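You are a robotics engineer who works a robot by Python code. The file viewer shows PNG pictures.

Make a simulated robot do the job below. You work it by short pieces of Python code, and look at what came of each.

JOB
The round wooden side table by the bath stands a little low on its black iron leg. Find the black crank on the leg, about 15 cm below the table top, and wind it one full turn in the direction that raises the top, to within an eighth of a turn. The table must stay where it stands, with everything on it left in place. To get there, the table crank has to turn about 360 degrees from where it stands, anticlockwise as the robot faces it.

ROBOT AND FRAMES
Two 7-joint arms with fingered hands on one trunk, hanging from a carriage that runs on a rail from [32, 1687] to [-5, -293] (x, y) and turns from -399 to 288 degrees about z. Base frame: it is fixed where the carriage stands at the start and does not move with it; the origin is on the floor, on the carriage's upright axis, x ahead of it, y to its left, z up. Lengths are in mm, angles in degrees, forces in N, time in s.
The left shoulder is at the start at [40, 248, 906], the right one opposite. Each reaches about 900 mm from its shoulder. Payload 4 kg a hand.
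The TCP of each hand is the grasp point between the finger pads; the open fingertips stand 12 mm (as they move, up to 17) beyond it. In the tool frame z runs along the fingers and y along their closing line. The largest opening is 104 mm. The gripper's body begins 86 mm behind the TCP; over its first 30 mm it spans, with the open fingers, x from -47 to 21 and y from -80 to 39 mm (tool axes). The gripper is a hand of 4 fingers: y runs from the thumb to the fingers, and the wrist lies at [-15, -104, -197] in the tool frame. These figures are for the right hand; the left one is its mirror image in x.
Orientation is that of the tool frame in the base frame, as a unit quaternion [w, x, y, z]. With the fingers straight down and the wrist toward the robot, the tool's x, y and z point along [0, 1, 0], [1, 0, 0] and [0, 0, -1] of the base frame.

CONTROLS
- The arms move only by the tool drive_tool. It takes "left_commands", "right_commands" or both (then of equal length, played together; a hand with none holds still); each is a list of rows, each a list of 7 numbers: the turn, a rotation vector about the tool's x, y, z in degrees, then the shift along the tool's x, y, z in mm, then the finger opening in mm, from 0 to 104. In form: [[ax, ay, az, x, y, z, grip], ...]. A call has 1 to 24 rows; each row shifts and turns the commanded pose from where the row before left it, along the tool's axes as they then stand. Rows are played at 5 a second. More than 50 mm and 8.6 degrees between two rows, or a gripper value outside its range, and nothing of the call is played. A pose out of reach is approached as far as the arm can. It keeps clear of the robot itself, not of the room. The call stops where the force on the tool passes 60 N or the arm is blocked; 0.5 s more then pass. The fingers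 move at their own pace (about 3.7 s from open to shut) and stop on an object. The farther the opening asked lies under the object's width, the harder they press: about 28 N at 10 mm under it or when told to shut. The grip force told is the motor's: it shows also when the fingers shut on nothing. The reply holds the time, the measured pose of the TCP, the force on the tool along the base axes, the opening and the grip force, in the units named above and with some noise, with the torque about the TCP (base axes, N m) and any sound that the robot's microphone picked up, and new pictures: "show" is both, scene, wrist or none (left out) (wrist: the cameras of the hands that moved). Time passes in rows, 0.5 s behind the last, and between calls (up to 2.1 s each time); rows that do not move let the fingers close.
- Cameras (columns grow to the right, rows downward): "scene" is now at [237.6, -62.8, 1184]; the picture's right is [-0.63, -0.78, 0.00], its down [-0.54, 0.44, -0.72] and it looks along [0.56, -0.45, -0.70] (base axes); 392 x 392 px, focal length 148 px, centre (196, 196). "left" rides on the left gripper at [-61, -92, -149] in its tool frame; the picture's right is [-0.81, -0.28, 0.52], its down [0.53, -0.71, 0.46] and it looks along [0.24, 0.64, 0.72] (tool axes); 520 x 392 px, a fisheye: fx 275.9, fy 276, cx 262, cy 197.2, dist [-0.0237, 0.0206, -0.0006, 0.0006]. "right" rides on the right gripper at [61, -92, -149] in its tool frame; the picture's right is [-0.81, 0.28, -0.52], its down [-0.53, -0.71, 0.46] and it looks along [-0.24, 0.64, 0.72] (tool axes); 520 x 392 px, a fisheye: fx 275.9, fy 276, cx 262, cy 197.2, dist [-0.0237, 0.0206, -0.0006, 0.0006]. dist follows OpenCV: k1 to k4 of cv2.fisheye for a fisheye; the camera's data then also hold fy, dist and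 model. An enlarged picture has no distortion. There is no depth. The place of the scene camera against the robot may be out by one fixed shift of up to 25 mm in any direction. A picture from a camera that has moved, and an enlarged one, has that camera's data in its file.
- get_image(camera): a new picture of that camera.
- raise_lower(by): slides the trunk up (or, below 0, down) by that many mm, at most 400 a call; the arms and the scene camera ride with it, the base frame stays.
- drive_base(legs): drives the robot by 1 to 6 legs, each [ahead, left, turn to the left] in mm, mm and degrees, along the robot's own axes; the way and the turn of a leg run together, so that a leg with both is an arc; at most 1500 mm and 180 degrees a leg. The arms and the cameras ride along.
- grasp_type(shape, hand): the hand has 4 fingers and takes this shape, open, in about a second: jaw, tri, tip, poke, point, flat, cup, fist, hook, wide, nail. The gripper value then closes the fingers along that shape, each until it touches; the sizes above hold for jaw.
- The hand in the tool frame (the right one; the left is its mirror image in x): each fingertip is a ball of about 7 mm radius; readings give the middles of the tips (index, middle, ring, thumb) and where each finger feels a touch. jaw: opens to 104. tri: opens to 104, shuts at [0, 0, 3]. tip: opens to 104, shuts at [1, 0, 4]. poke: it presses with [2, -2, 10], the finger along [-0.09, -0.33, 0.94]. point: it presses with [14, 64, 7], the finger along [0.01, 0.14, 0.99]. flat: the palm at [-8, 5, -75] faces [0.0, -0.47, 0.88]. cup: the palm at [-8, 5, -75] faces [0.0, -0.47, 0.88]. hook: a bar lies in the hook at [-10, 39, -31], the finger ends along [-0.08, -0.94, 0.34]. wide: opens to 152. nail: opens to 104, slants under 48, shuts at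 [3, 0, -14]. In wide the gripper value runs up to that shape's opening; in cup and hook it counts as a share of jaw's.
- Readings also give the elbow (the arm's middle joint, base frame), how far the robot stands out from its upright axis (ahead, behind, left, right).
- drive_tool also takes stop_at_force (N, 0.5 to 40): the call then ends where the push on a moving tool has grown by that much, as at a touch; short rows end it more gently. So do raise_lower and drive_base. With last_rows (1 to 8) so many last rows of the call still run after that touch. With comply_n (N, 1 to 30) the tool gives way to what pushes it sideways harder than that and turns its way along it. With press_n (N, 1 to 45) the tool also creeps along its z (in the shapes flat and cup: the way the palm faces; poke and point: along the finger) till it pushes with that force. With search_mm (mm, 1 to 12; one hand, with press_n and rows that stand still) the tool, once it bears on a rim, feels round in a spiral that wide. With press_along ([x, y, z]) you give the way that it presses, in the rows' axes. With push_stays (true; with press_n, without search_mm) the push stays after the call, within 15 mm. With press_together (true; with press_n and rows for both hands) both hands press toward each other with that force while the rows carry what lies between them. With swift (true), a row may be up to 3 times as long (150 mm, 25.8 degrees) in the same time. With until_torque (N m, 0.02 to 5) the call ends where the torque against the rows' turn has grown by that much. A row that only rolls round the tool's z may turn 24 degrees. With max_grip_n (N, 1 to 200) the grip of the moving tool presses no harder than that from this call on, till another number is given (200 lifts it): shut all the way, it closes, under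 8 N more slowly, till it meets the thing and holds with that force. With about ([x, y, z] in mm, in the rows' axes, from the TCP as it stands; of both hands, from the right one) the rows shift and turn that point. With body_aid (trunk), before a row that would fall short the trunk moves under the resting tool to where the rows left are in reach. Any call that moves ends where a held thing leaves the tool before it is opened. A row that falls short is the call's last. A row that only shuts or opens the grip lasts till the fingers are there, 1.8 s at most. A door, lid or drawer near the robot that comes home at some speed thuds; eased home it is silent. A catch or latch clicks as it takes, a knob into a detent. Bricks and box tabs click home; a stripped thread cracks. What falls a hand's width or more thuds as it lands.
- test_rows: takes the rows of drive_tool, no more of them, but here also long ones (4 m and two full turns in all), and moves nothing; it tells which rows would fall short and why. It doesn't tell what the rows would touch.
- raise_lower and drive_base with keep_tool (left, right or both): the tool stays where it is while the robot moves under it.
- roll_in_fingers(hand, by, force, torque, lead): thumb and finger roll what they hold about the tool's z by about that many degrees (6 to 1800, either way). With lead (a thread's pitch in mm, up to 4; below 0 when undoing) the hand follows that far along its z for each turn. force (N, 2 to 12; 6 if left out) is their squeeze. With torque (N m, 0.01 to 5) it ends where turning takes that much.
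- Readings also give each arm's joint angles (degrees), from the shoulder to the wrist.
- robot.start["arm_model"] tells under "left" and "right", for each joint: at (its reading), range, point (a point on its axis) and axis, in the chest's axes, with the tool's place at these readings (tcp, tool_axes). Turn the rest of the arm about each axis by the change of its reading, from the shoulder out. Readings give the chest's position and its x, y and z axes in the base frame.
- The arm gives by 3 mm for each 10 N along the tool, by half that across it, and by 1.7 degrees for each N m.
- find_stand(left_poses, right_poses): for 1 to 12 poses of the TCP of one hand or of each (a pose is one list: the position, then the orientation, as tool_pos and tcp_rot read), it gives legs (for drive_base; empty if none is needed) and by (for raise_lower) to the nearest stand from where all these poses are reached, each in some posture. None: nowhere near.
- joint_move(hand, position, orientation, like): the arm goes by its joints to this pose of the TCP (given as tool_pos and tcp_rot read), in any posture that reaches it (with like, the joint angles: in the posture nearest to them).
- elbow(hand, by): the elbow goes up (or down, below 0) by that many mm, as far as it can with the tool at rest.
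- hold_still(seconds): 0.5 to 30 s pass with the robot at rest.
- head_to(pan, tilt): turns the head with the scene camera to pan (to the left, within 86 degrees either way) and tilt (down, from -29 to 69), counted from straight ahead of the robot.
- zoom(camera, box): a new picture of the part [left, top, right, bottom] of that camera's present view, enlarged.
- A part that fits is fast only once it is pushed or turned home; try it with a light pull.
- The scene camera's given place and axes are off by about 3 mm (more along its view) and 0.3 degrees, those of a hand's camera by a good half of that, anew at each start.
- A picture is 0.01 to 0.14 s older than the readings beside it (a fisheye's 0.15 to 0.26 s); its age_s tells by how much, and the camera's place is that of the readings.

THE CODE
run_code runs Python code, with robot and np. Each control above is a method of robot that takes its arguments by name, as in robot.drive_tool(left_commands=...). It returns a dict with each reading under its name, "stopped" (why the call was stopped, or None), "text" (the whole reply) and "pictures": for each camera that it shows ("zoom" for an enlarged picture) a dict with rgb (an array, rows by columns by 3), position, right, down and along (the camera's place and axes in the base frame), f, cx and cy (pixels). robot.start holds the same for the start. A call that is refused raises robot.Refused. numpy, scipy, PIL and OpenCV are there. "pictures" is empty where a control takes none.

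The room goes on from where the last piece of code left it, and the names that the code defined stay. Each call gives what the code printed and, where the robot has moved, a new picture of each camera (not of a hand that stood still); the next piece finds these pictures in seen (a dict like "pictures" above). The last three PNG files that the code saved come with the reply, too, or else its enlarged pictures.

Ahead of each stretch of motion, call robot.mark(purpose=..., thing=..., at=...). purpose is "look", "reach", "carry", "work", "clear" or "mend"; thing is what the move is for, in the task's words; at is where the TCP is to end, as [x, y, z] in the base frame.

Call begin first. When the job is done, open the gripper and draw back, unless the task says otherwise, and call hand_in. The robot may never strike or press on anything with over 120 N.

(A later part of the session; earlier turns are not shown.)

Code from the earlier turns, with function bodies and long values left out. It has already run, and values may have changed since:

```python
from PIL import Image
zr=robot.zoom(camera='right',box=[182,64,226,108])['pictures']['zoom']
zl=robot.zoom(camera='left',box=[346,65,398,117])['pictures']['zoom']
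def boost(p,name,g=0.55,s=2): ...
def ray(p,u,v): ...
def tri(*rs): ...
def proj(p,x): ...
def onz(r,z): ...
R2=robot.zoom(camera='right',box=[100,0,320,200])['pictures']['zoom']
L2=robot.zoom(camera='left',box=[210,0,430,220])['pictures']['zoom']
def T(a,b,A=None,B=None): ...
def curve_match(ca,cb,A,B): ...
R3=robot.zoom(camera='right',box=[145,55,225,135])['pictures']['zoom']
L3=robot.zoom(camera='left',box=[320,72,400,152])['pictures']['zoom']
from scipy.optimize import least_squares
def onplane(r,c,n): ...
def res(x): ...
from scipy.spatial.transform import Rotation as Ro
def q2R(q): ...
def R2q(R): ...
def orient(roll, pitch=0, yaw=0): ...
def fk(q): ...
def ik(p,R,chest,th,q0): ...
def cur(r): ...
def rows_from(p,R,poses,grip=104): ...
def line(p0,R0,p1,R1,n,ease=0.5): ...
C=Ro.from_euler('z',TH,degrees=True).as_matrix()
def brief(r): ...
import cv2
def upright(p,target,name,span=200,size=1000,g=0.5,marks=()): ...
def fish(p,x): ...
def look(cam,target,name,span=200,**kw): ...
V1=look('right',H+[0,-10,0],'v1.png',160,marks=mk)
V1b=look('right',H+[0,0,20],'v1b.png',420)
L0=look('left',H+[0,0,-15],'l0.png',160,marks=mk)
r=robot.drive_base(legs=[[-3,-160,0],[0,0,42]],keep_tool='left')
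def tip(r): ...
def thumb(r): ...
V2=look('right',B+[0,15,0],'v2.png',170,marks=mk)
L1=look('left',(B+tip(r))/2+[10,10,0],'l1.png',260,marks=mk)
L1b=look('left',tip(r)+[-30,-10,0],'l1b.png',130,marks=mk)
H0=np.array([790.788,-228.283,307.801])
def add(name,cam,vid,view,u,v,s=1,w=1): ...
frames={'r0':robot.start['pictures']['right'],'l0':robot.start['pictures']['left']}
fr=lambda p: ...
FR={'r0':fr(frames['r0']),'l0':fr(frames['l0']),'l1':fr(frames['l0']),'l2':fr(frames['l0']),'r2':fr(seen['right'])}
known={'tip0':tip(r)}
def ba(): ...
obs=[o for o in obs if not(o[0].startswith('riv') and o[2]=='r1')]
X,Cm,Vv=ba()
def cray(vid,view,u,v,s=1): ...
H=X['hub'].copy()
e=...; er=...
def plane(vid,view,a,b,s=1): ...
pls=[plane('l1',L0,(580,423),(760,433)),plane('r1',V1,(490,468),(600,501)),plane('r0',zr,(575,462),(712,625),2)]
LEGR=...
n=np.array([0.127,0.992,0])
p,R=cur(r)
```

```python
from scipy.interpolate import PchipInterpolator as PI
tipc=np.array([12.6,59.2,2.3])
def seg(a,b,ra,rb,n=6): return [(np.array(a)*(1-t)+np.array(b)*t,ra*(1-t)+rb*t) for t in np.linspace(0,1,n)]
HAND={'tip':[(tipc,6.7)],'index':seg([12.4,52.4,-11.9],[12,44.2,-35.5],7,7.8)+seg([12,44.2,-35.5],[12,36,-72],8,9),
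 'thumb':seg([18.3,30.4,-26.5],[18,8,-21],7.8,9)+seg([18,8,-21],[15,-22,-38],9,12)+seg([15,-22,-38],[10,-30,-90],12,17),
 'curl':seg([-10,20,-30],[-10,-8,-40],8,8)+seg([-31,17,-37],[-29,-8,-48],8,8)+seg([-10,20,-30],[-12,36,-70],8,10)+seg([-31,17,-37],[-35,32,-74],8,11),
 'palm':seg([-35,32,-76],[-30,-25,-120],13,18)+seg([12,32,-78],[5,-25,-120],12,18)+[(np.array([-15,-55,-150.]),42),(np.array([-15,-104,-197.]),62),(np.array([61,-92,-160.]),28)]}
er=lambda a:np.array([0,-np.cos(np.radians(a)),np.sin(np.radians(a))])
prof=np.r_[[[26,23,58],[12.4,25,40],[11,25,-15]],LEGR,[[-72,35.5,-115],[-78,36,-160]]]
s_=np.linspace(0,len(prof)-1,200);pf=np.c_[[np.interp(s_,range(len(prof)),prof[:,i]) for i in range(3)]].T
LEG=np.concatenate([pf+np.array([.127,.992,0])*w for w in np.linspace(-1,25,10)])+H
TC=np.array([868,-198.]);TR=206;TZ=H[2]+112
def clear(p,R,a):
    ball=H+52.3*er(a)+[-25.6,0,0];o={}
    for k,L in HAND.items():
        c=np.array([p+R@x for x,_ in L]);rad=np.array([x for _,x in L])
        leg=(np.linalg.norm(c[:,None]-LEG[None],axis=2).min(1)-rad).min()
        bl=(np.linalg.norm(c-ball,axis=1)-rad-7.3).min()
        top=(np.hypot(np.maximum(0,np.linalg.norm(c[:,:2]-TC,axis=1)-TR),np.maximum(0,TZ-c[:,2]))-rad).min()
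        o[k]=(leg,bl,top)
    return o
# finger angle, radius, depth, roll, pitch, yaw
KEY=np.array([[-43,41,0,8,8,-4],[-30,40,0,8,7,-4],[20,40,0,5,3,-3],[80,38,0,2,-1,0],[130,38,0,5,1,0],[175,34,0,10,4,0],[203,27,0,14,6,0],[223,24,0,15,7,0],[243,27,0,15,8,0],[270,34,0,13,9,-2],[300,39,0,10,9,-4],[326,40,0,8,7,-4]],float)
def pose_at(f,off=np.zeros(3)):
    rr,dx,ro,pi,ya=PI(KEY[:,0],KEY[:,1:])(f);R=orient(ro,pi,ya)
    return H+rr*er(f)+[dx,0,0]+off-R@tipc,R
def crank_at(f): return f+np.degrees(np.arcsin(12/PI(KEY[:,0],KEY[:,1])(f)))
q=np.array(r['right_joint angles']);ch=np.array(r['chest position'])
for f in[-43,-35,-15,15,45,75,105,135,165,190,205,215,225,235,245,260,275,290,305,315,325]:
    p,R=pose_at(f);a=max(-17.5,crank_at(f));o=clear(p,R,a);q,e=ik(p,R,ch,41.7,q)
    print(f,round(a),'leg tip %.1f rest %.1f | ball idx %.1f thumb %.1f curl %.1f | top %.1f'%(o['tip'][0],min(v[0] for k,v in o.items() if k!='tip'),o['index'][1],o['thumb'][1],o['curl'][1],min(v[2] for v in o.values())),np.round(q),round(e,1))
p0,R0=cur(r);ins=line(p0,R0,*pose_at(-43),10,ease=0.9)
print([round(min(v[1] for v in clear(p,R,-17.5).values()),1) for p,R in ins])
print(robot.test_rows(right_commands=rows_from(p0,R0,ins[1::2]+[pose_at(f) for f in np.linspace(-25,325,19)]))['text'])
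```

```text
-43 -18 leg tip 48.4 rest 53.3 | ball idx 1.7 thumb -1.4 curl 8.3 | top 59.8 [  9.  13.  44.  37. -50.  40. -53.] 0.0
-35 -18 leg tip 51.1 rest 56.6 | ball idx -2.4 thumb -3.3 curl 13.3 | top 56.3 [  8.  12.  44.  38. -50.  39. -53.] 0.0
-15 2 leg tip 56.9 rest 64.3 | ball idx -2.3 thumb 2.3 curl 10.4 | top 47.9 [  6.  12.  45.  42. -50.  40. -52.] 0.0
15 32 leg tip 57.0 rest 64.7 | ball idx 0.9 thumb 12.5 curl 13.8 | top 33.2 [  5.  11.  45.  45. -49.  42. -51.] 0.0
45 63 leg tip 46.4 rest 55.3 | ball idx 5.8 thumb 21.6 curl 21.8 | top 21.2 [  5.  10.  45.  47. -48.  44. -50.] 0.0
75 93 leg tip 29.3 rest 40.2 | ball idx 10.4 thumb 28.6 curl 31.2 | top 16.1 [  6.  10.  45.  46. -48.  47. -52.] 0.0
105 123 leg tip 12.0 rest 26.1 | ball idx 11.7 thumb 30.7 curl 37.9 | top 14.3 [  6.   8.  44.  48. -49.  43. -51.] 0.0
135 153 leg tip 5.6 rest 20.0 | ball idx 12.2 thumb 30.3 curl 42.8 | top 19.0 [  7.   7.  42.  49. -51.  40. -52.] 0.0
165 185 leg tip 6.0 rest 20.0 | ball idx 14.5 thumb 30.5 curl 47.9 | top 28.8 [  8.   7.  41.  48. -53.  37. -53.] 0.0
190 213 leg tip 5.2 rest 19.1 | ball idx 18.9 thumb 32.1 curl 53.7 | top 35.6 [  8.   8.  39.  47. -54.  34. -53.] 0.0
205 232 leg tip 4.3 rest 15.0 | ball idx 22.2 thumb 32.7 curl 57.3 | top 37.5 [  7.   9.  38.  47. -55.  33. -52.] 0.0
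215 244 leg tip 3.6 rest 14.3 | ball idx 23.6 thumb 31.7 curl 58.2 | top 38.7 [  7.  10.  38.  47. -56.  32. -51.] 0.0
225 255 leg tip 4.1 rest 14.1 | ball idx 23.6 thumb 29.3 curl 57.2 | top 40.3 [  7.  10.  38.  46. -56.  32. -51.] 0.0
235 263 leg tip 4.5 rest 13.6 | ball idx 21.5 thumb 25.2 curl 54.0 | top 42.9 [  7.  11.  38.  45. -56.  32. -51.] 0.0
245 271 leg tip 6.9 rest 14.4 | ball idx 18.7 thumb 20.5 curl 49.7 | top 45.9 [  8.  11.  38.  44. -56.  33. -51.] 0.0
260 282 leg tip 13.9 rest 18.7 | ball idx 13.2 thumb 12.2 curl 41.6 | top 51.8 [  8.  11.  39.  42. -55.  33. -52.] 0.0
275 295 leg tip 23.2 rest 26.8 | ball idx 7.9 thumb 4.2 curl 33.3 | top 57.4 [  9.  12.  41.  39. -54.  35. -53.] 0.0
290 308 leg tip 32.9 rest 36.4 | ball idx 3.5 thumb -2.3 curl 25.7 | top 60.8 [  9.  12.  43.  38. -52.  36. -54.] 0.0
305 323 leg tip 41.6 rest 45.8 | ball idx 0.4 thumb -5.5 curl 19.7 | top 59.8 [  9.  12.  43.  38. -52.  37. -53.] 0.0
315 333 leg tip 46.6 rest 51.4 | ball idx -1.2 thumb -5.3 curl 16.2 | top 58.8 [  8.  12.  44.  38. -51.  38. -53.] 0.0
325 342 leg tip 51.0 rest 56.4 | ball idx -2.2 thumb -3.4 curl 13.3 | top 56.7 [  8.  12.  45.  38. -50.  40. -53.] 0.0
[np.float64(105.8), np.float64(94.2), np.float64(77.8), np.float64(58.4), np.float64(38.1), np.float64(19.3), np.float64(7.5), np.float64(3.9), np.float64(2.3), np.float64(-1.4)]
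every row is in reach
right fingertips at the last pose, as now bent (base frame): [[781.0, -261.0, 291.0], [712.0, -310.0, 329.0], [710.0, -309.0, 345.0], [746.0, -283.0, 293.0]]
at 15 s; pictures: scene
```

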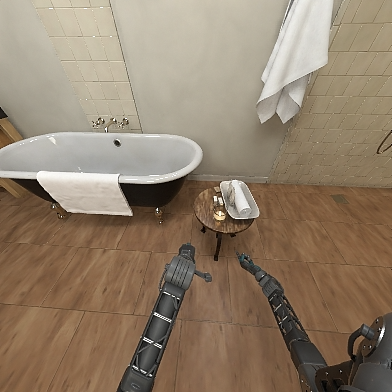

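```python
KEY=np.array([[-43,40,0,3,5,-22],[-30,39,0,3,5,-22],[20,39,0,2,2,-18],[80,38,0,0,-1,-13],[130,38,0,2,0,-10],[175,34,0,5,2,-9],[203,27,0,7,4,-11],[223,23.6,0,8,5,-13],[243,27,0,8,5,-16],[270,33,0,7,6,-22],[300,37,-0.5,5,6,-27],[326,38,-0.5,3,5,-28]],float)
q=np.array(r['right_joint angles'])
for f in[-43,-35,-15,15,45,75,105,135,165,190,205,215,225,235,245,260,275,290,305,315,325]:
    p,R=pose_at(f);a=max(-17.5,crank_at(f));o=clear(p,R,a);q,e=ik(p,R,ch,41.7,q)
    print(f,round(a),'leg tip %.1f rest %.1f | ball idx %.1f thumb %.1f curl %.1f | top %.1f'%(o['tip'][0],min(v[0] for k,v in o.items() if k!='tip'),o['index'][1],o['thumb'][1],o['curl'][1],min(v[2] for v in o.values())),np.round(q),round(e,1))
p0,R0=cur(r);ins=line(p0,R0,*pose_at(-43),10,ease=0.9)
print([float(round(min(min(v) for v in clear(p,R,-17.5).values()),1)) for p,R in ins])
print(robot.test_rows(right_commands=rows_from(p0,R0,ins[1::2]+[pose_at(f) for f in np.linspace(-25,325,19)]))['text'])
```

```text
-43 -18 leg tip 47.6 rest 47.1 | ball idx 10.7 thumb 5.4 curl 10.1 | top 68.0 [ 16.   2.  61.  36. -39.  39. -75.] 0.0
-35 -17 leg tip 50.3 rest 50.8 | ball idx 6.7 thumb 2.5 curl 12.9 | top 63.3 [ 15.   1.  60.  39. -40.  38. -73.] 0.0
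-15 3 leg tip 56.0 rest 58.9 | ball idx 5.6 thumb 5.6 curl 9.1 | top 52.3 [ 12.   0.  58.  45. -40.  36. -70.] 0.0
15 33 leg tip 56.0 rest 60.2 | ball idx 4.0 thumb 11.5 curl 9.8 | top 36.9 [ 10.   0.  55.  49. -42.  37. -65.] 0.0
45 63 leg tip 46.0 rest 51.7 | ball idx 4.6 thumb 18.1 curl 17.1 | top 23.7 [  8.  -0.  53.  52. -42.  38. -63.] 0.0
75 93 leg tip 29.3 rest 37.8 | ball idx 6.3 thumb 23.3 curl 25.4 | top 16.8 [  8.   0.  52.  52. -43.  39. -62.] 0.0
105 123 leg tip 12.0 rest 25.1 | ball idx 7.2 thumb 25.4 curl 32.3 | top 16.3 [  9.  -0.  50.  52. -44.  39. -61.] 0.0
135 153 leg tip 5.6 rest 20.6 | ball idx 8.0 thumb 25.1 curl 38.1 | top 23.6 [ 10.   0.  49.  50. -45.  38. -63.] 0.0
165 185 leg tip 6.0 rest 20.9 | ball idx 10.8 thumb 25.1 curl 43.6 | top 37.1 [ 11.   2.  49.  46. -45.  38. -65.] 0.0
190 213 leg tip 5.2 rest 18.6 | ball idx 15.6 thumb 25.8 curl 49.3 | top 46.5 [ 12.   2.  49.  44. -46.  37. -66.] 0.0
205 232 leg tip 4.3 rest 13.7 | ball idx 19.5 thumb 26.0 curl 52.7 | top 49.3 [ 12.   2.  50.  44. -46.  35. -66.] 0.0
215 244 leg tip 3.8 rest 12.6 | ball idx 21.8 thumb 25.5 curl 54.1 | top 50.1 [ 12.   1.  50.  45. -46.  33. -67.] 0.0
225 255 leg tip 4.4 rest 11.9 | ball idx 22.5 thumb 23.5 curl 53.0 | top 52.2 [ 12.   1.  51.  44. -45.  33. -68.] 0.0
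235 263 leg tip 4.6 rest 10.4 | ball idx 20.7 thumb 19.6 curl 49.3 | top 56.1 [ 13.   1.  53.  43. -45.  34. -70.] 0.0
245 271 leg tip 6.9 rest 10.3 | ball idx 18.6 thumb 15.6 curl 45.0 | top 60.3 [ 15.   0.  55.  41. -44.  34. -73.] 0.0
260 283 leg tip 13.9 rest 14.0 | ball idx 15.7 thumb 10.3 curl 38.4 | top 64.9 [ 16.  -0.  59.  40. -42.  34. -77.] 0.0
275 296 leg tip 22.8 rest 20.4 | ball idx 13.6 thumb 6.4 curl 32.1 | top 68.2 [ 18.  -1.  62.  38. -40.  35. -80.] 0.0
290 309 leg tip 31.9 rest 27.5 | ball idx 12.1 thumb 4.4 curl 26.4 | top 69.5 [ 19.  -1.  65.  37. -38.  36. -82.] 0.0
305 324 leg tip 40.2 rest 35.5 | ball idx 11.0 thumb 3.8 curl 21.3 | top 67.5 [ 19.  -2.  66.  38. -37.  36. -82.] 0.0
315 334 leg tip 45.1 rest 40.8 | ball idx 10.3 thumb 4.3 curl 18.1 | top 65.4 [ 18.  -2.  66.  39. -37.  37. -81.] 0.0
325 343 leg tip 49.4 rest 46.0 | ball idx 9.8 thumb 5.4 curl 15.2 | top 62.2 [ 18.  -2.  66.  40. -37.  37. -81.] 0.0
[105.8, 94.1, 77.7, 58.4, 38.1, 19.6, 8.3, 8.7, 9.2, 5.4]
every row is in reach
right fingertips at the last pose, as now bent (base frame): [[781.0, -260.0, 292.0], [695.0, -277.0, 323.0], [692.0, -277.0, 338.0], [740.0, -265.0, 291.0]]
at 15 s; pictures: scene
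```

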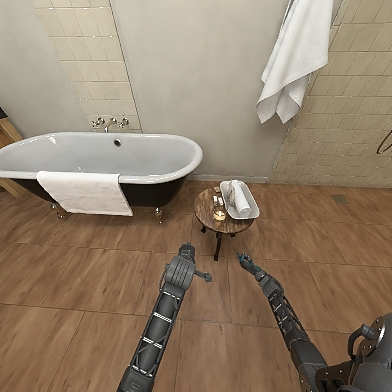

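```python
robot.mark(purpose='reach',thing='table crank',at=[float(v) for v in ins[-1][0]])
r=robot.drive_tool(right_commands=rows_from(p0,R0,ins));brief(r)
def state(r):
    t=tip(r)-H;f=np.degrees(np.arctan2(t[2],-t[1]));print('tip rel hub',t,'angle %.1f radius %.1f'%(f,np.hypot(t[1],t[2])))
state(r)
def views(a,span=150):
    mk=[(H,0),(H+52.3*er(a)+[-25.6,0,0],7.3),(tip(r),6.7),(X['kr'],0)]
    return look('right',H+[-15,0,0],'vr.png',span,marks=mk),look('left',H+[-20,-10,-15],'vl.png',span,marks=mk)
V3,L4=views(-17.5)
```

```text
stopped: None
clock 18.0
left_tool_pos [458.8, -10.3, 518.0]
right_tool_pos [749.8, -307.6, 302.3]
right_tcp_rot [0.654, 0.168, 0.71, -0.2]
right_contact_force [0.5, -0.7, 1.2]
right_moment [0.0, 0.02, 0.01]
right_width 0.0
right_finger_force 0.0
right_shape point
right_fingertips [[12.6, 59.2, 2.3], [-10.2, -7.1, -58.0], [-25.5, -9.2, -62.1], [18.3, 30.4, -26.5]]
right_joint angles [14.2, 2.7, 56.7, 36.2, -32.6, 38.9, -77.3]
right_elbow [289.7, -287.8, 598.0]
robot x, y, heading [-2.1, -161.9, 41.8]
stands out [530.0, 94.0, 311.0, 604.0]
chest position [-4.8, -160.1, 907.1]
TIP [ 780.279 -257.926  285.8  ]
tip rel hub [ -0.236 -30.185 -29.028] angle -43.9 radius 41.9
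at 18 s; pictures: scene, right, vr.png, vl.png
```

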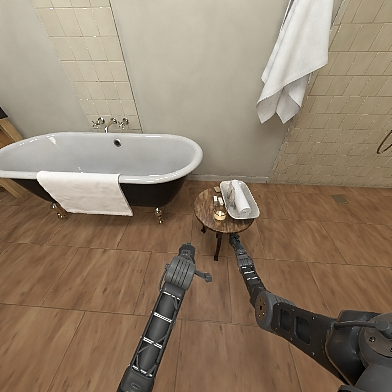

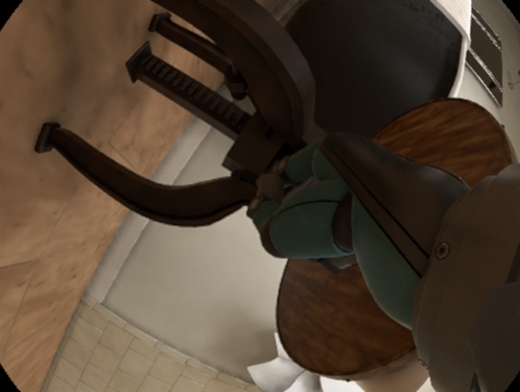

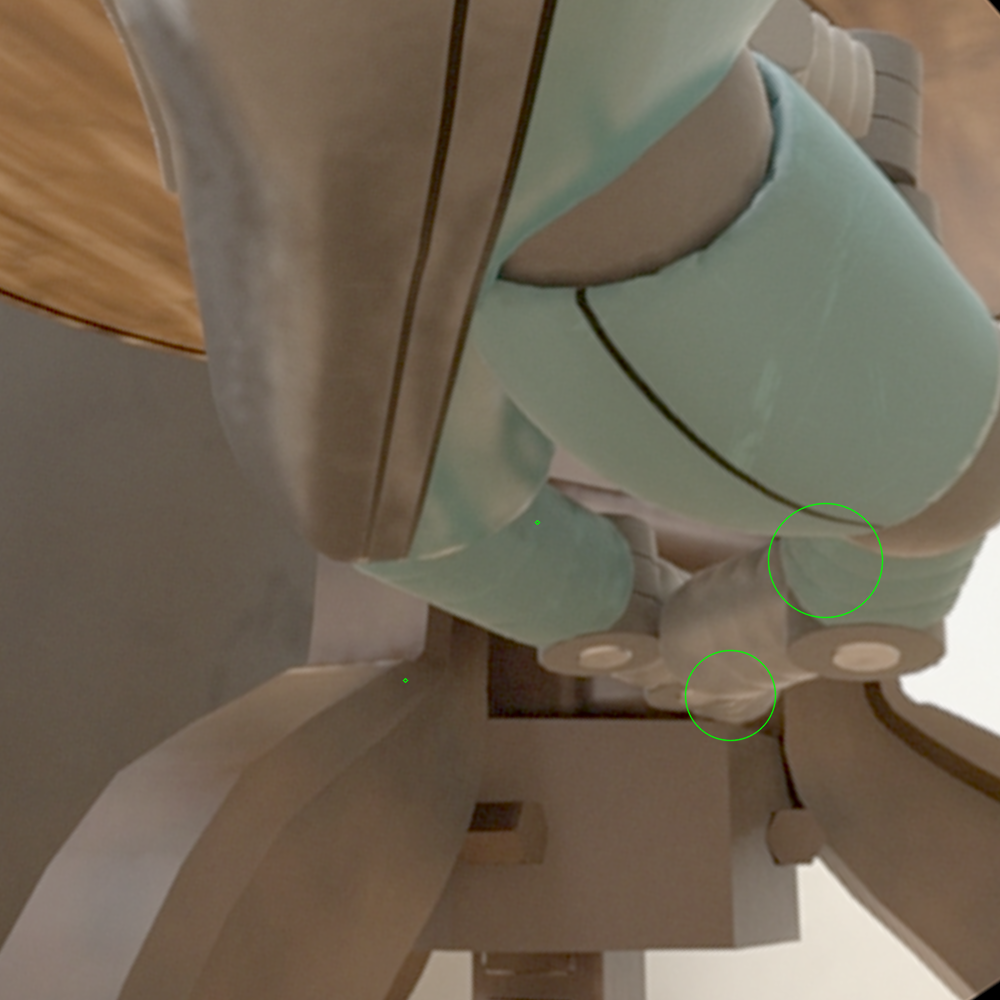

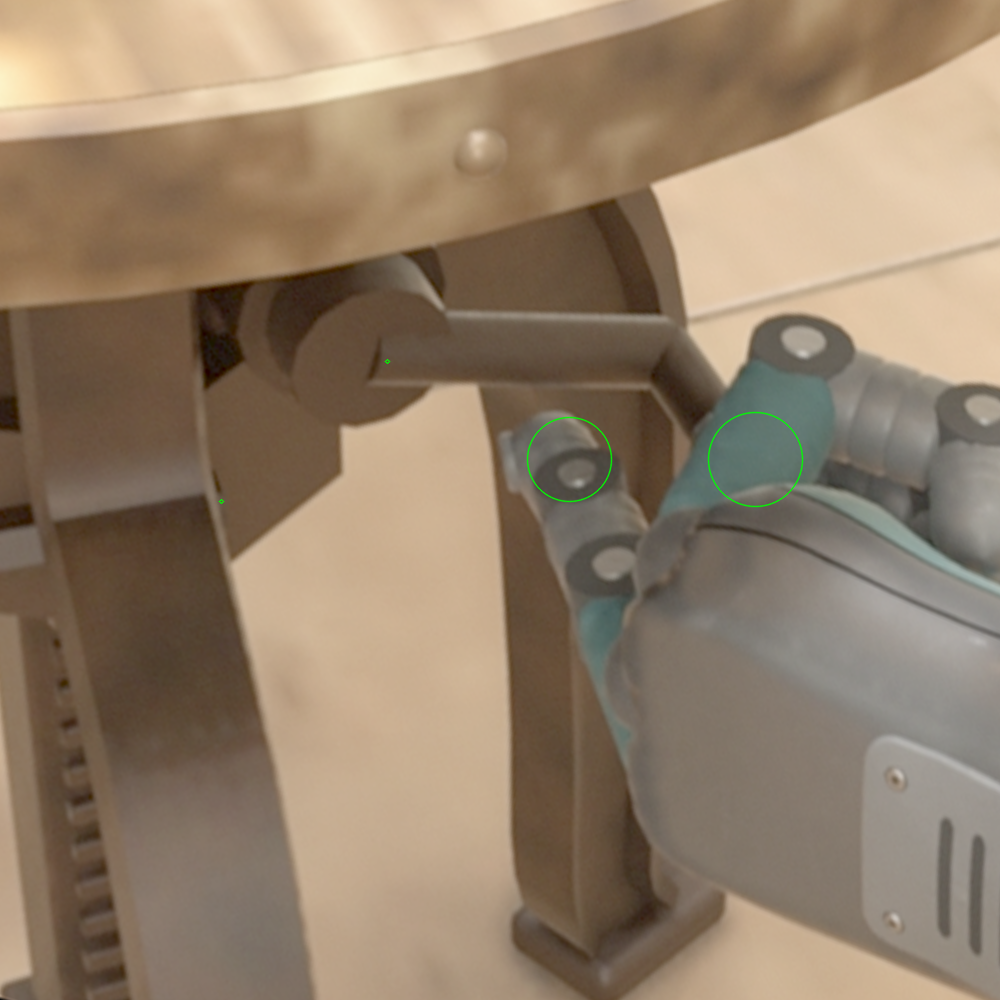

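```python
def wind(f0,f1,n,stop=14,off=np.zeros(3),**kw):
    global r
    poses=[pose_at(f,off) for f in np.linspace(f0,f1,n+1)[1:]]
    robot.mark(purpose='work',thing='table crank',at=[float(v) for v in poses[-1][0]])
    if stop: kw['stop_at_force']=stop
    r=robot.drive_tool(right_commands=rows_from(*cur(r),poses),**kw);brief(r);state(r)
wind(-43,15,8)
V4,L5=views(33)
print([l for l in r['text'].split('\n') if 'left' not in l][-8:])
```

```text
stopped: None
clock 20.2
left_tool_pos [457.1, -9.2, 518.0]
right_tool_pos [749.3, -316.8, 336.4]
right_tcp_rot [0.67, 0.14, 0.707, -0.179]
right_contact_force [-2.8, 0.2, -11.0]
right_moment [-0.64, 0.38, 0.14]
right_width 95.9
right_finger_force 0.1
right_shape point
right_fingertips [[16.4, 62.8, -2.0], [-10.2, -7.1, -58.0], [-25.5, -9.2, -62.1], [18.3, 30.4, -26.5]]
right_touch [[14.5, 69.0, 3.3], None, None, None]
right_joint angles [6.8, 1.1, 49.8, 51.0, -35.2, 33.1, -67.2]
right_elbow [254.9, -301.4, 589.3]
robot x, y, heading [-2.2, -161.9, 41.8]
stands out [524.0, 94.0, 313.0, 601.0]
chest position [-5.9, -159.4, 907.8]
TIP [ 773.951 -260.289  316.012]
tip rel hub [ -6.563 -32.548   1.184] angle 2.1 radius 32.6
['right_joint angles: [6.8, 1.1, 49.8, 51.0, -35.2, 33.1, -67.2]', 'right_elbow: [254.9, -301.4, 589.3]', "right joints allow a turn about the tool's z of: [20.0, -130.0]", 'robot x, y, heading: [-2.2, -161.9, 41.8]', 'stands out: [524.0, 94.0, 313.0, 601.0]', 'chest position: [-5.9, -159.4, 907.8]', 'chest axes: [[0.7466, 0.6653, -0.001], [-0.6653, 0.7466, 0.0012], [0.0015, -0.0003, 1.0]]', 'head pan, tilt: [-39.0, 44.3]']
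at 21 s; pictures: scene, right, vr.png, vl.png
```

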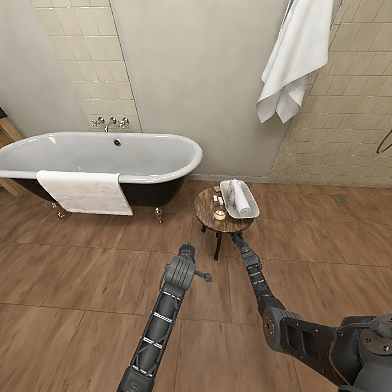

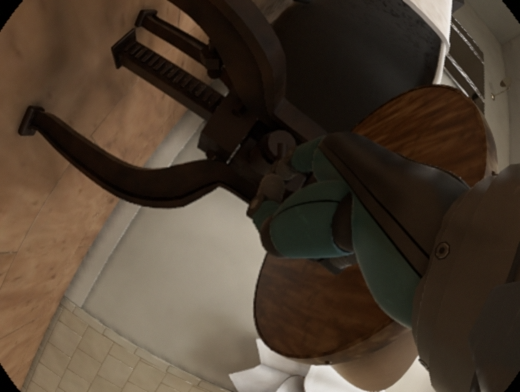

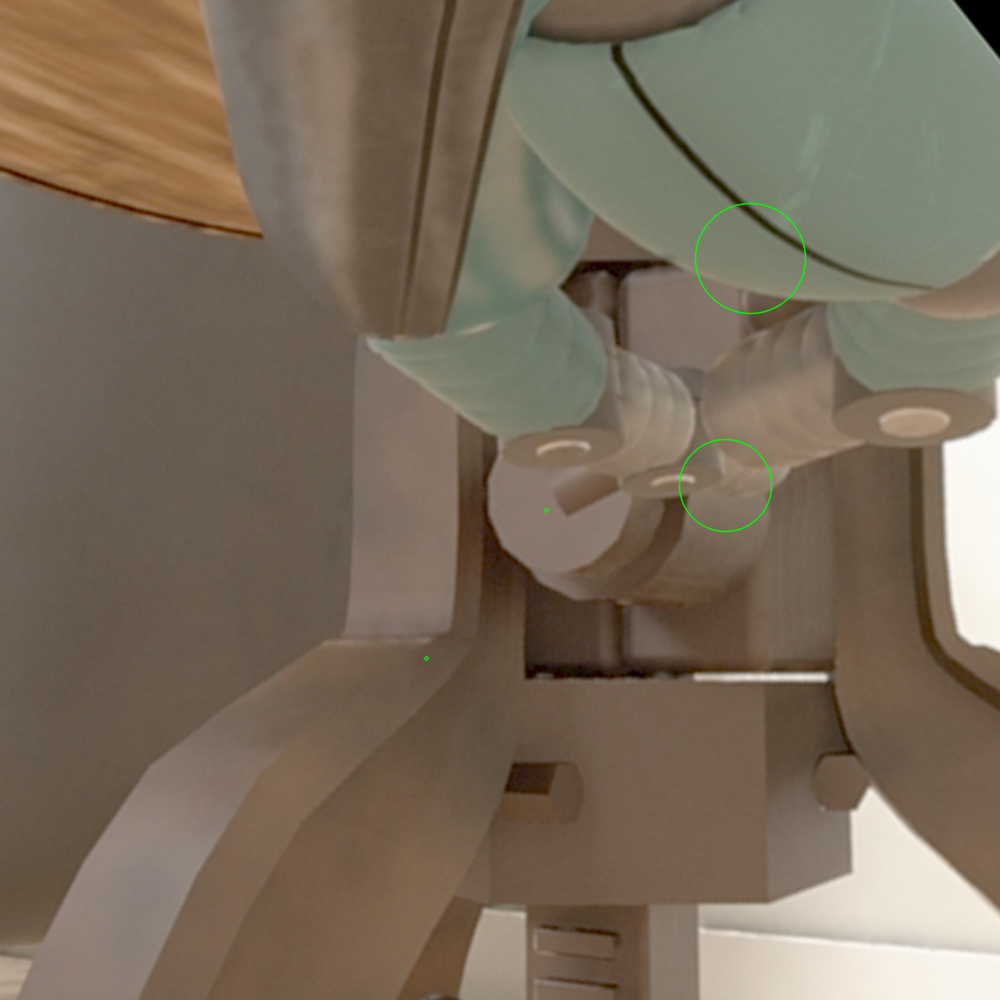

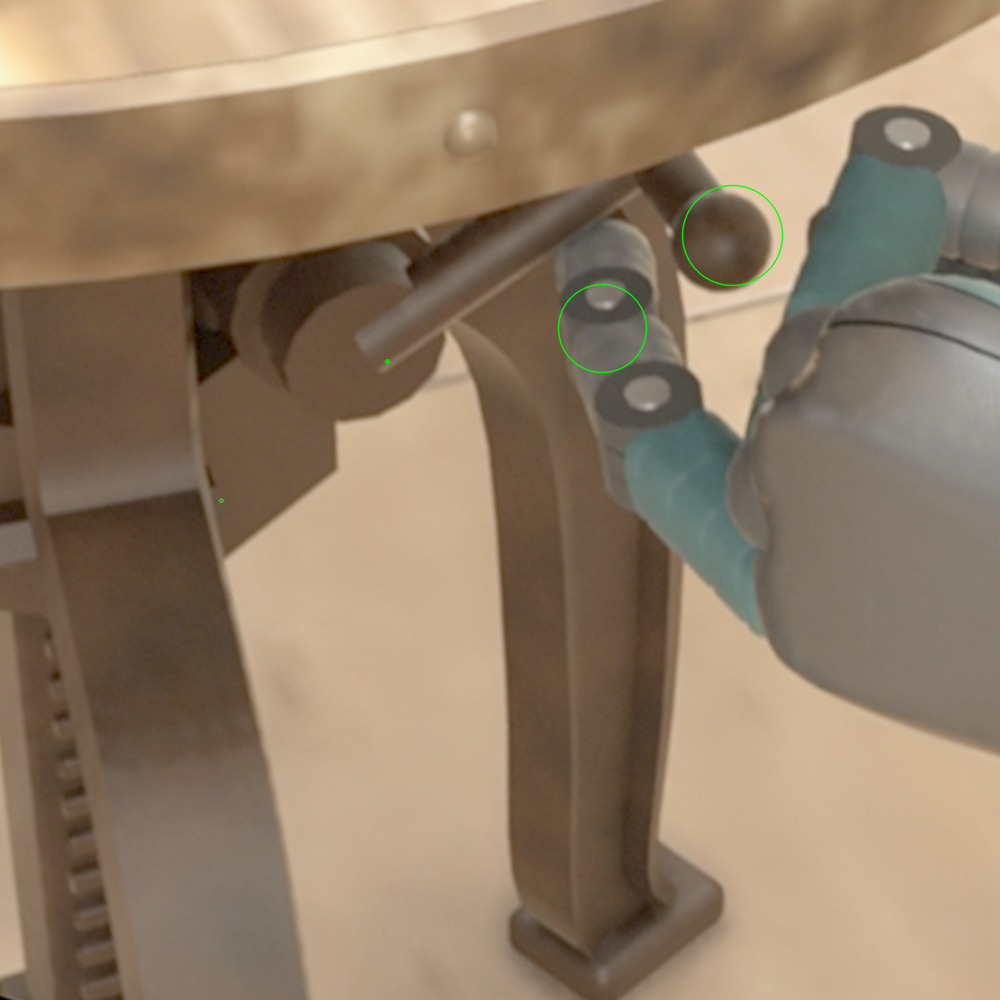

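```python
g=robot.get_image(camera='left');print(g['text'])
p,R=cur(r);pp,RR=pose_at(15);print(p-pp,np.degrees(Ro.from_matrix(R@RR.T).as_rotvec()))
print('touch',p+R@r['right_touch'][0]-H,'nominal',p+R@tipc-H)
```

```text
taken
[-3.367  0.223 -3.673] [-0.835  1.305  0.349]
touch [  1.024 -29.244   2.468] nominal [ -4.041 -37.512   5.043]
at 21 s; pictures: none, as the robot has not moved
```

```python
r=robot.hold_still(seconds=0.5);brief(r);state(r)
p,R=cur(r);print(p-pp,np.degrees(Ro.from_matrix(R@RR.T).as_rotvec()))
V4,L5=views(33)
```

```text
stopped: None
clock 21.6
left_tool_pos [457.7, -11.7, 519.1]
right_tool_pos [749.6, -319.0, 338.4]
right_tcp_rot [0.671, 0.141, 0.706, -0.178]
right_contact_force [-4.1, -2.6, -7.9]
right_mean force [-3.51, -1.46, -7.82]
right_moment [-0.44, 0.27, 0.13]
right_width 95.9
right_finger_force 0.0
right_shape point
right_fingertips [[9.2, 60.2, 1.5], [-10.2, -7.1, -58.0], [-25.5, -9.2, -62.1], [18.3, 30.4, -26.5]]
right_touch [[5.8, 66.5, 2.4], None, None, None]
right_joint angles [6.8, 1.1, 49.9, 50.9, -35.1, 33.4, -67.1]
right_elbow [256.4, -303.9, 584.8]
robot x, y, heading [-2.2, -162.0, 41.8]
stands out [522.0, 94.0, 312.0, 607.0]
chest position [-4.8, -161.4, 907.1]
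TIP [ 776.753 -266.034  325.431]
tip rel hub [ -3.762 -38.292  10.602] angle 15.5 radius 39.7
[-3.067 -1.977 -1.673] [-0.715  1.11   0.349]
at 22 s; pictures: scene, vr.png, vl.png
```

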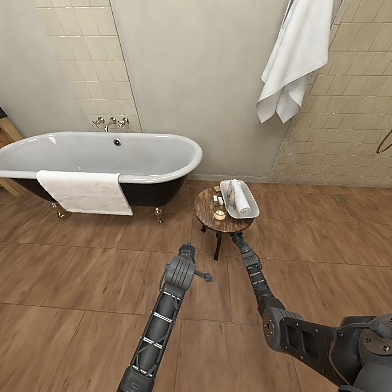

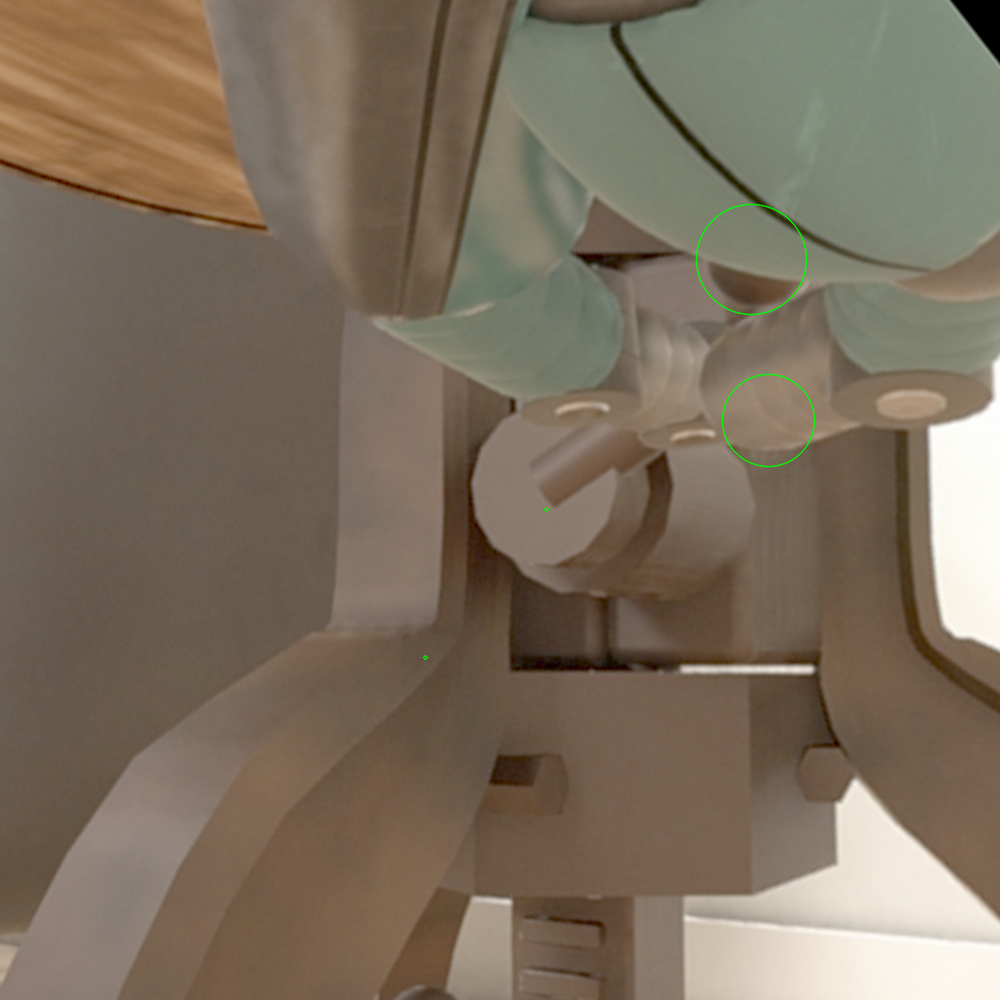

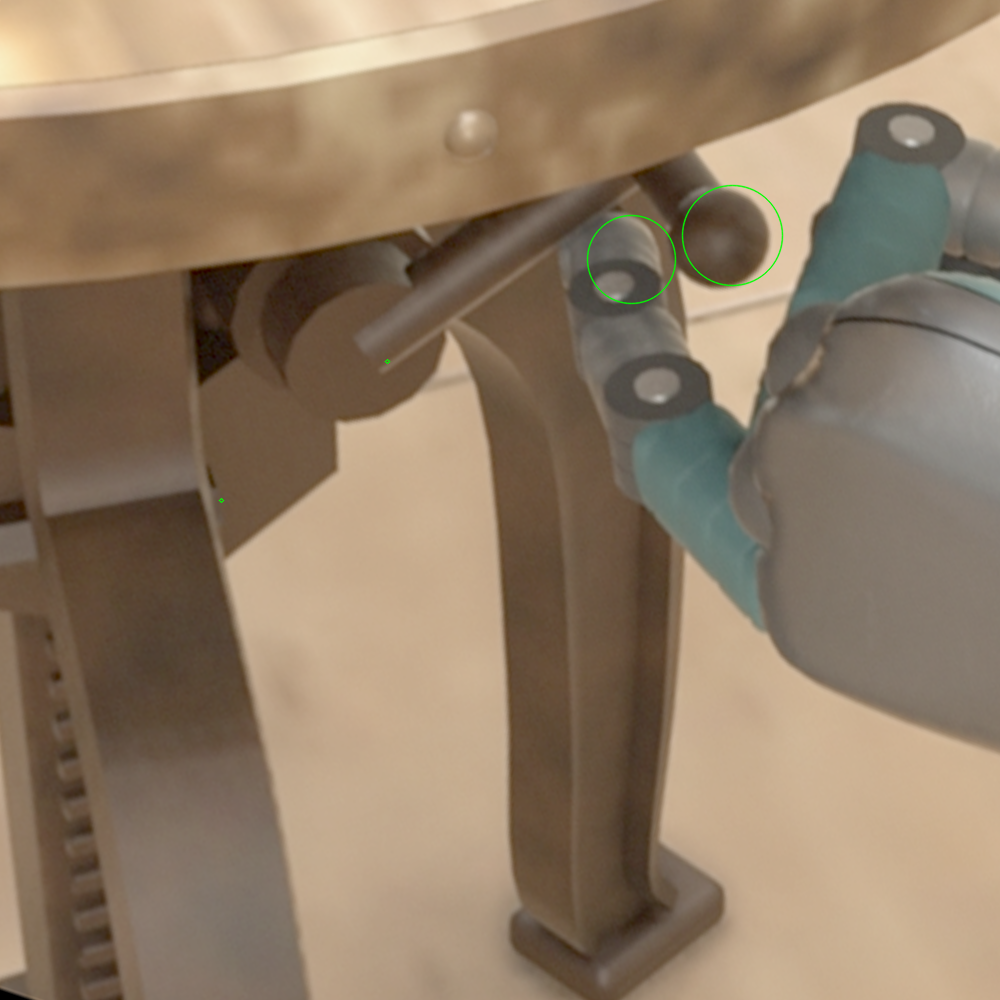

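```python
cmd=pose_at(15);OFF=np.zeros(3)
def wind(f0,f1,n,off,stop=14,ramp=3,**kw):
    global r,cmd,OFF
    off=np.array(off,float)
    poses=[pose_at(f,OFF+(off-OFF)*min(1,(i+1)/ramp)) for i,f in enumerate(np.linspace(f0,f1,n+1)[1:])]
    robot.mark(purpose='work',thing='table crank',at=[float(v) for v in poses[-1][0]])
    if stop: kw['stop_at_force']=stop
    r=robot.drive_tool(right_commands=rows_from(*cmd,poses),**kw);brief(r);state(r)
    cmd=poses[-1];OFF=off;p,R=cur(r);print('lag',p-cmd[0],np.degrees(Ro.from_matrix(R@cmd[1].T).as_rotvec()))
    for t in r.get('right_touch') or []:
        if t: print('touch rel hub',p+R@t-H)
wind(15,95,11,[4,0,0])
V5,L6=views(113)
```

```text
stopped: None
clock 24.3
left_tool_pos [460.2, -12.2, 518.2]
right_tool_pos [764.8, -285.6, 369.3]
right_tcp_rot [0.706, 0.12, 0.687, -0.127]
right_contact_force [-0.8, -6.2, 0.3]
right_moment [-0.12, 0.01, -0.09]
right_width 0.0
right_finger_force 0.2
right_shape point
right_fingertips [[10.7, 63.7, 0.0], [-10.2, -7.1, -58.0], [-25.5, -9.2, -62.1], [18.3, 30.4, -26.5]]
right_touch [[14.6, 69.3, -5.5], None, None, None]
right_joint angles [6.6, 2.2, 45.5, 52.6, -35.9, 36.9, -64.0]
right_elbow [259.8, -307.5, 588.1]
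robot x, y, heading [-2.2, -161.9, 41.8]
stands out [556.0, 94.0, 310.0, 587.0]
chest position [-3.9, -161.6, 907.2]
TIP [ 786.97  -225.94   358.282]
tip rel hub [ 6.455  1.801 43.454] angle 92.4 radius 43.5
lag [ 2.983 -6.468  3.926] [-0.178 -0.078 -0.118]
touch rel hub [ 3.314  8.893 39.372]
at 24 s; pictures: scene, right, vr.png, vl.png
```

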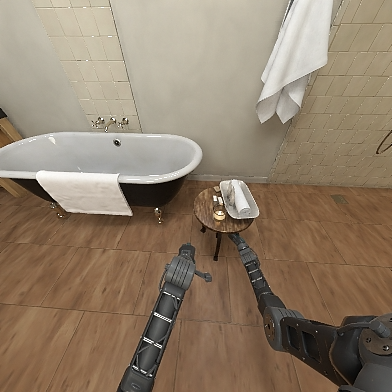

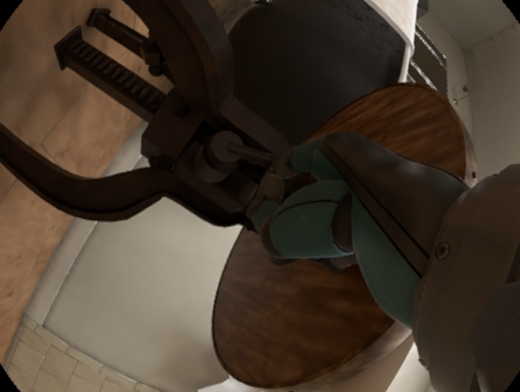

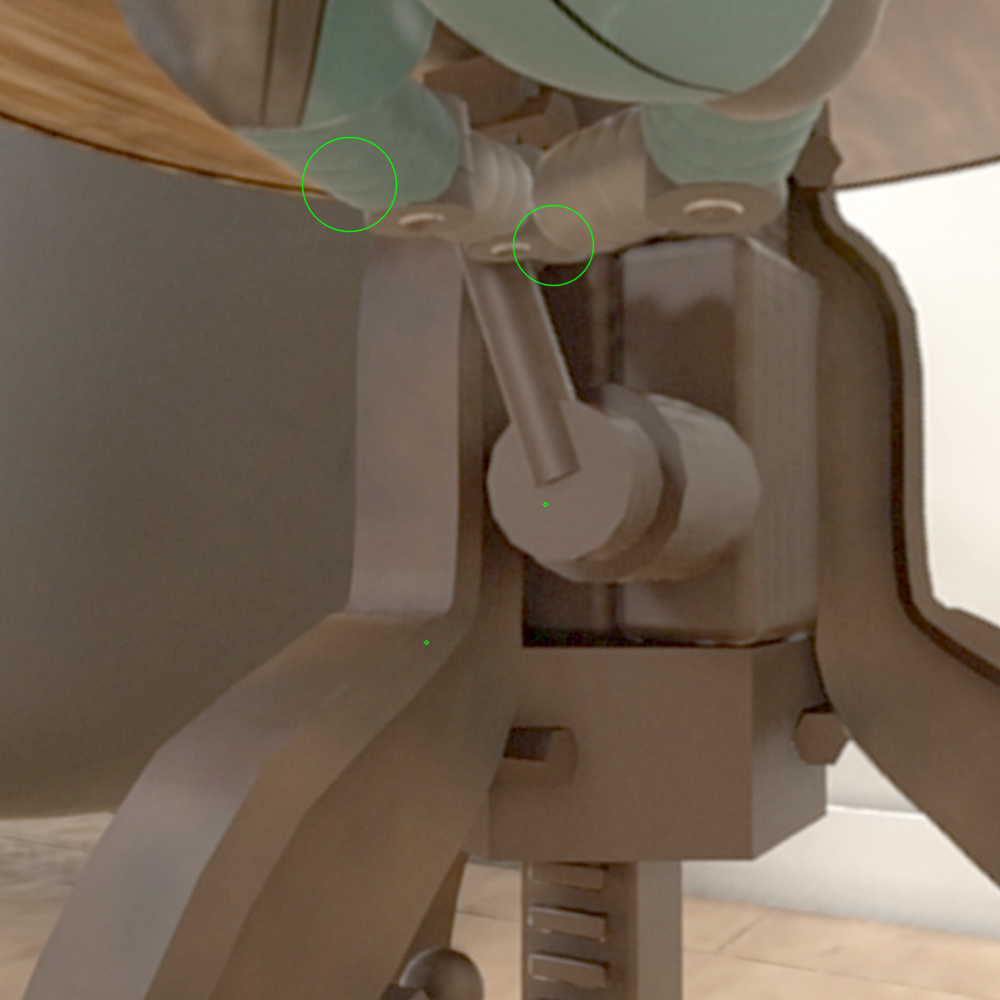

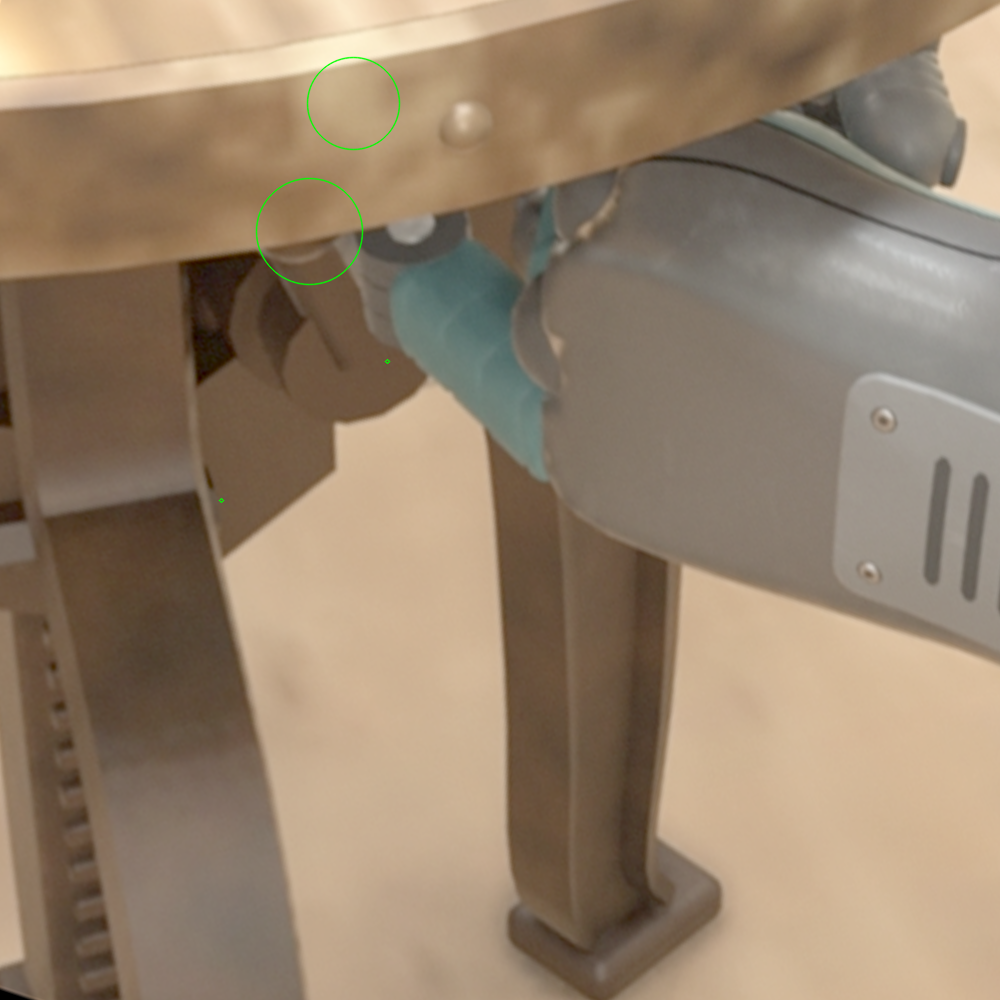

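```python
r=robot.hold_still(seconds=0.5);brief(r);state(r)
p,R=cur(r);print('lag',p-cmd[0],np.degrees(Ro.from_matrix(R@cmd[1].T).as_rotvec()))
def floorview(c,x0=690,y0=-200,span=260,n=650):
    s=np.linspace(span/2,-span/2,n);Xg,Yg=np.meshgrid(x0+s,y0+s,indexing='ij')
    v=np.dstack([Xg,Yg,0*Xg])-c['position'];z=v@c['along']
    return cv2.remap(c['rgb'],(c['cx']-.5+c['f']*(v@c['right'])/z).astype('f'),(c['cy']-.5+c['f']*(v@c['down'])/z).astype('f'),cv2.INTER_CUBIC)
def footcheck():
    n=robot.zoom(camera='left',box=[210,0,430,220])['pictures']['zoom']
    Image.fromarray(np.hstack([floorview(L2),floorview(n)])).save('foot.png')
V5,L6=views(108);footcheck()
print(V5['position'],p+R@[61,-92,-149])
```

```text
stopped: None
clock 25.0
left_tool_pos [460.6, -11.9, 518.2]
right_tool_pos [765.5, -284.9, 371.8]
right_tcp_rot [0.707, 0.121, 0.686, -0.124]
right_contact_force [-0.1, -5.6, 0.6]
right_mean force [-0.28, -5.54, 0.71]
right_moment [0.0, -0.02, 0.01]
right_width 0.0
right_finger_force 0.0
right_shape point
right_fingertips [[14.0, 64.8, -1.9], [-10.2, -7.1, -58.0], [-25.5, -9.2, -62.1], [18.3, 30.4, -26.5]]
right_touch [[11.6, 64.7, -33.9], None, None, None]
right_joint angles [6.6, 2.2, 45.3, 52.6, -35.9, 37.1, -63.8]
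right_elbow [259.8, -307.5, 588.1]
robot x, y, heading [-2.2, -161.9, 41.8]
stands out [559.0, 94.0, 310.0, 587.0]
chest position [-3.6, -161.4, 907.2]
TIP [ 786.223 -223.471  357.812]
tip rel hub [ 5.708  4.27  42.983] angle 95.7 radius 43.2
lag [ 3.683 -5.768  6.426] [ 0.111 -0.293  0.046]
[ 595.5 -320.3  306.3] [ 595.855 -321.129  306.272]
at 25 s; pictures: scene, vr.png, vl.png, foot.png
```

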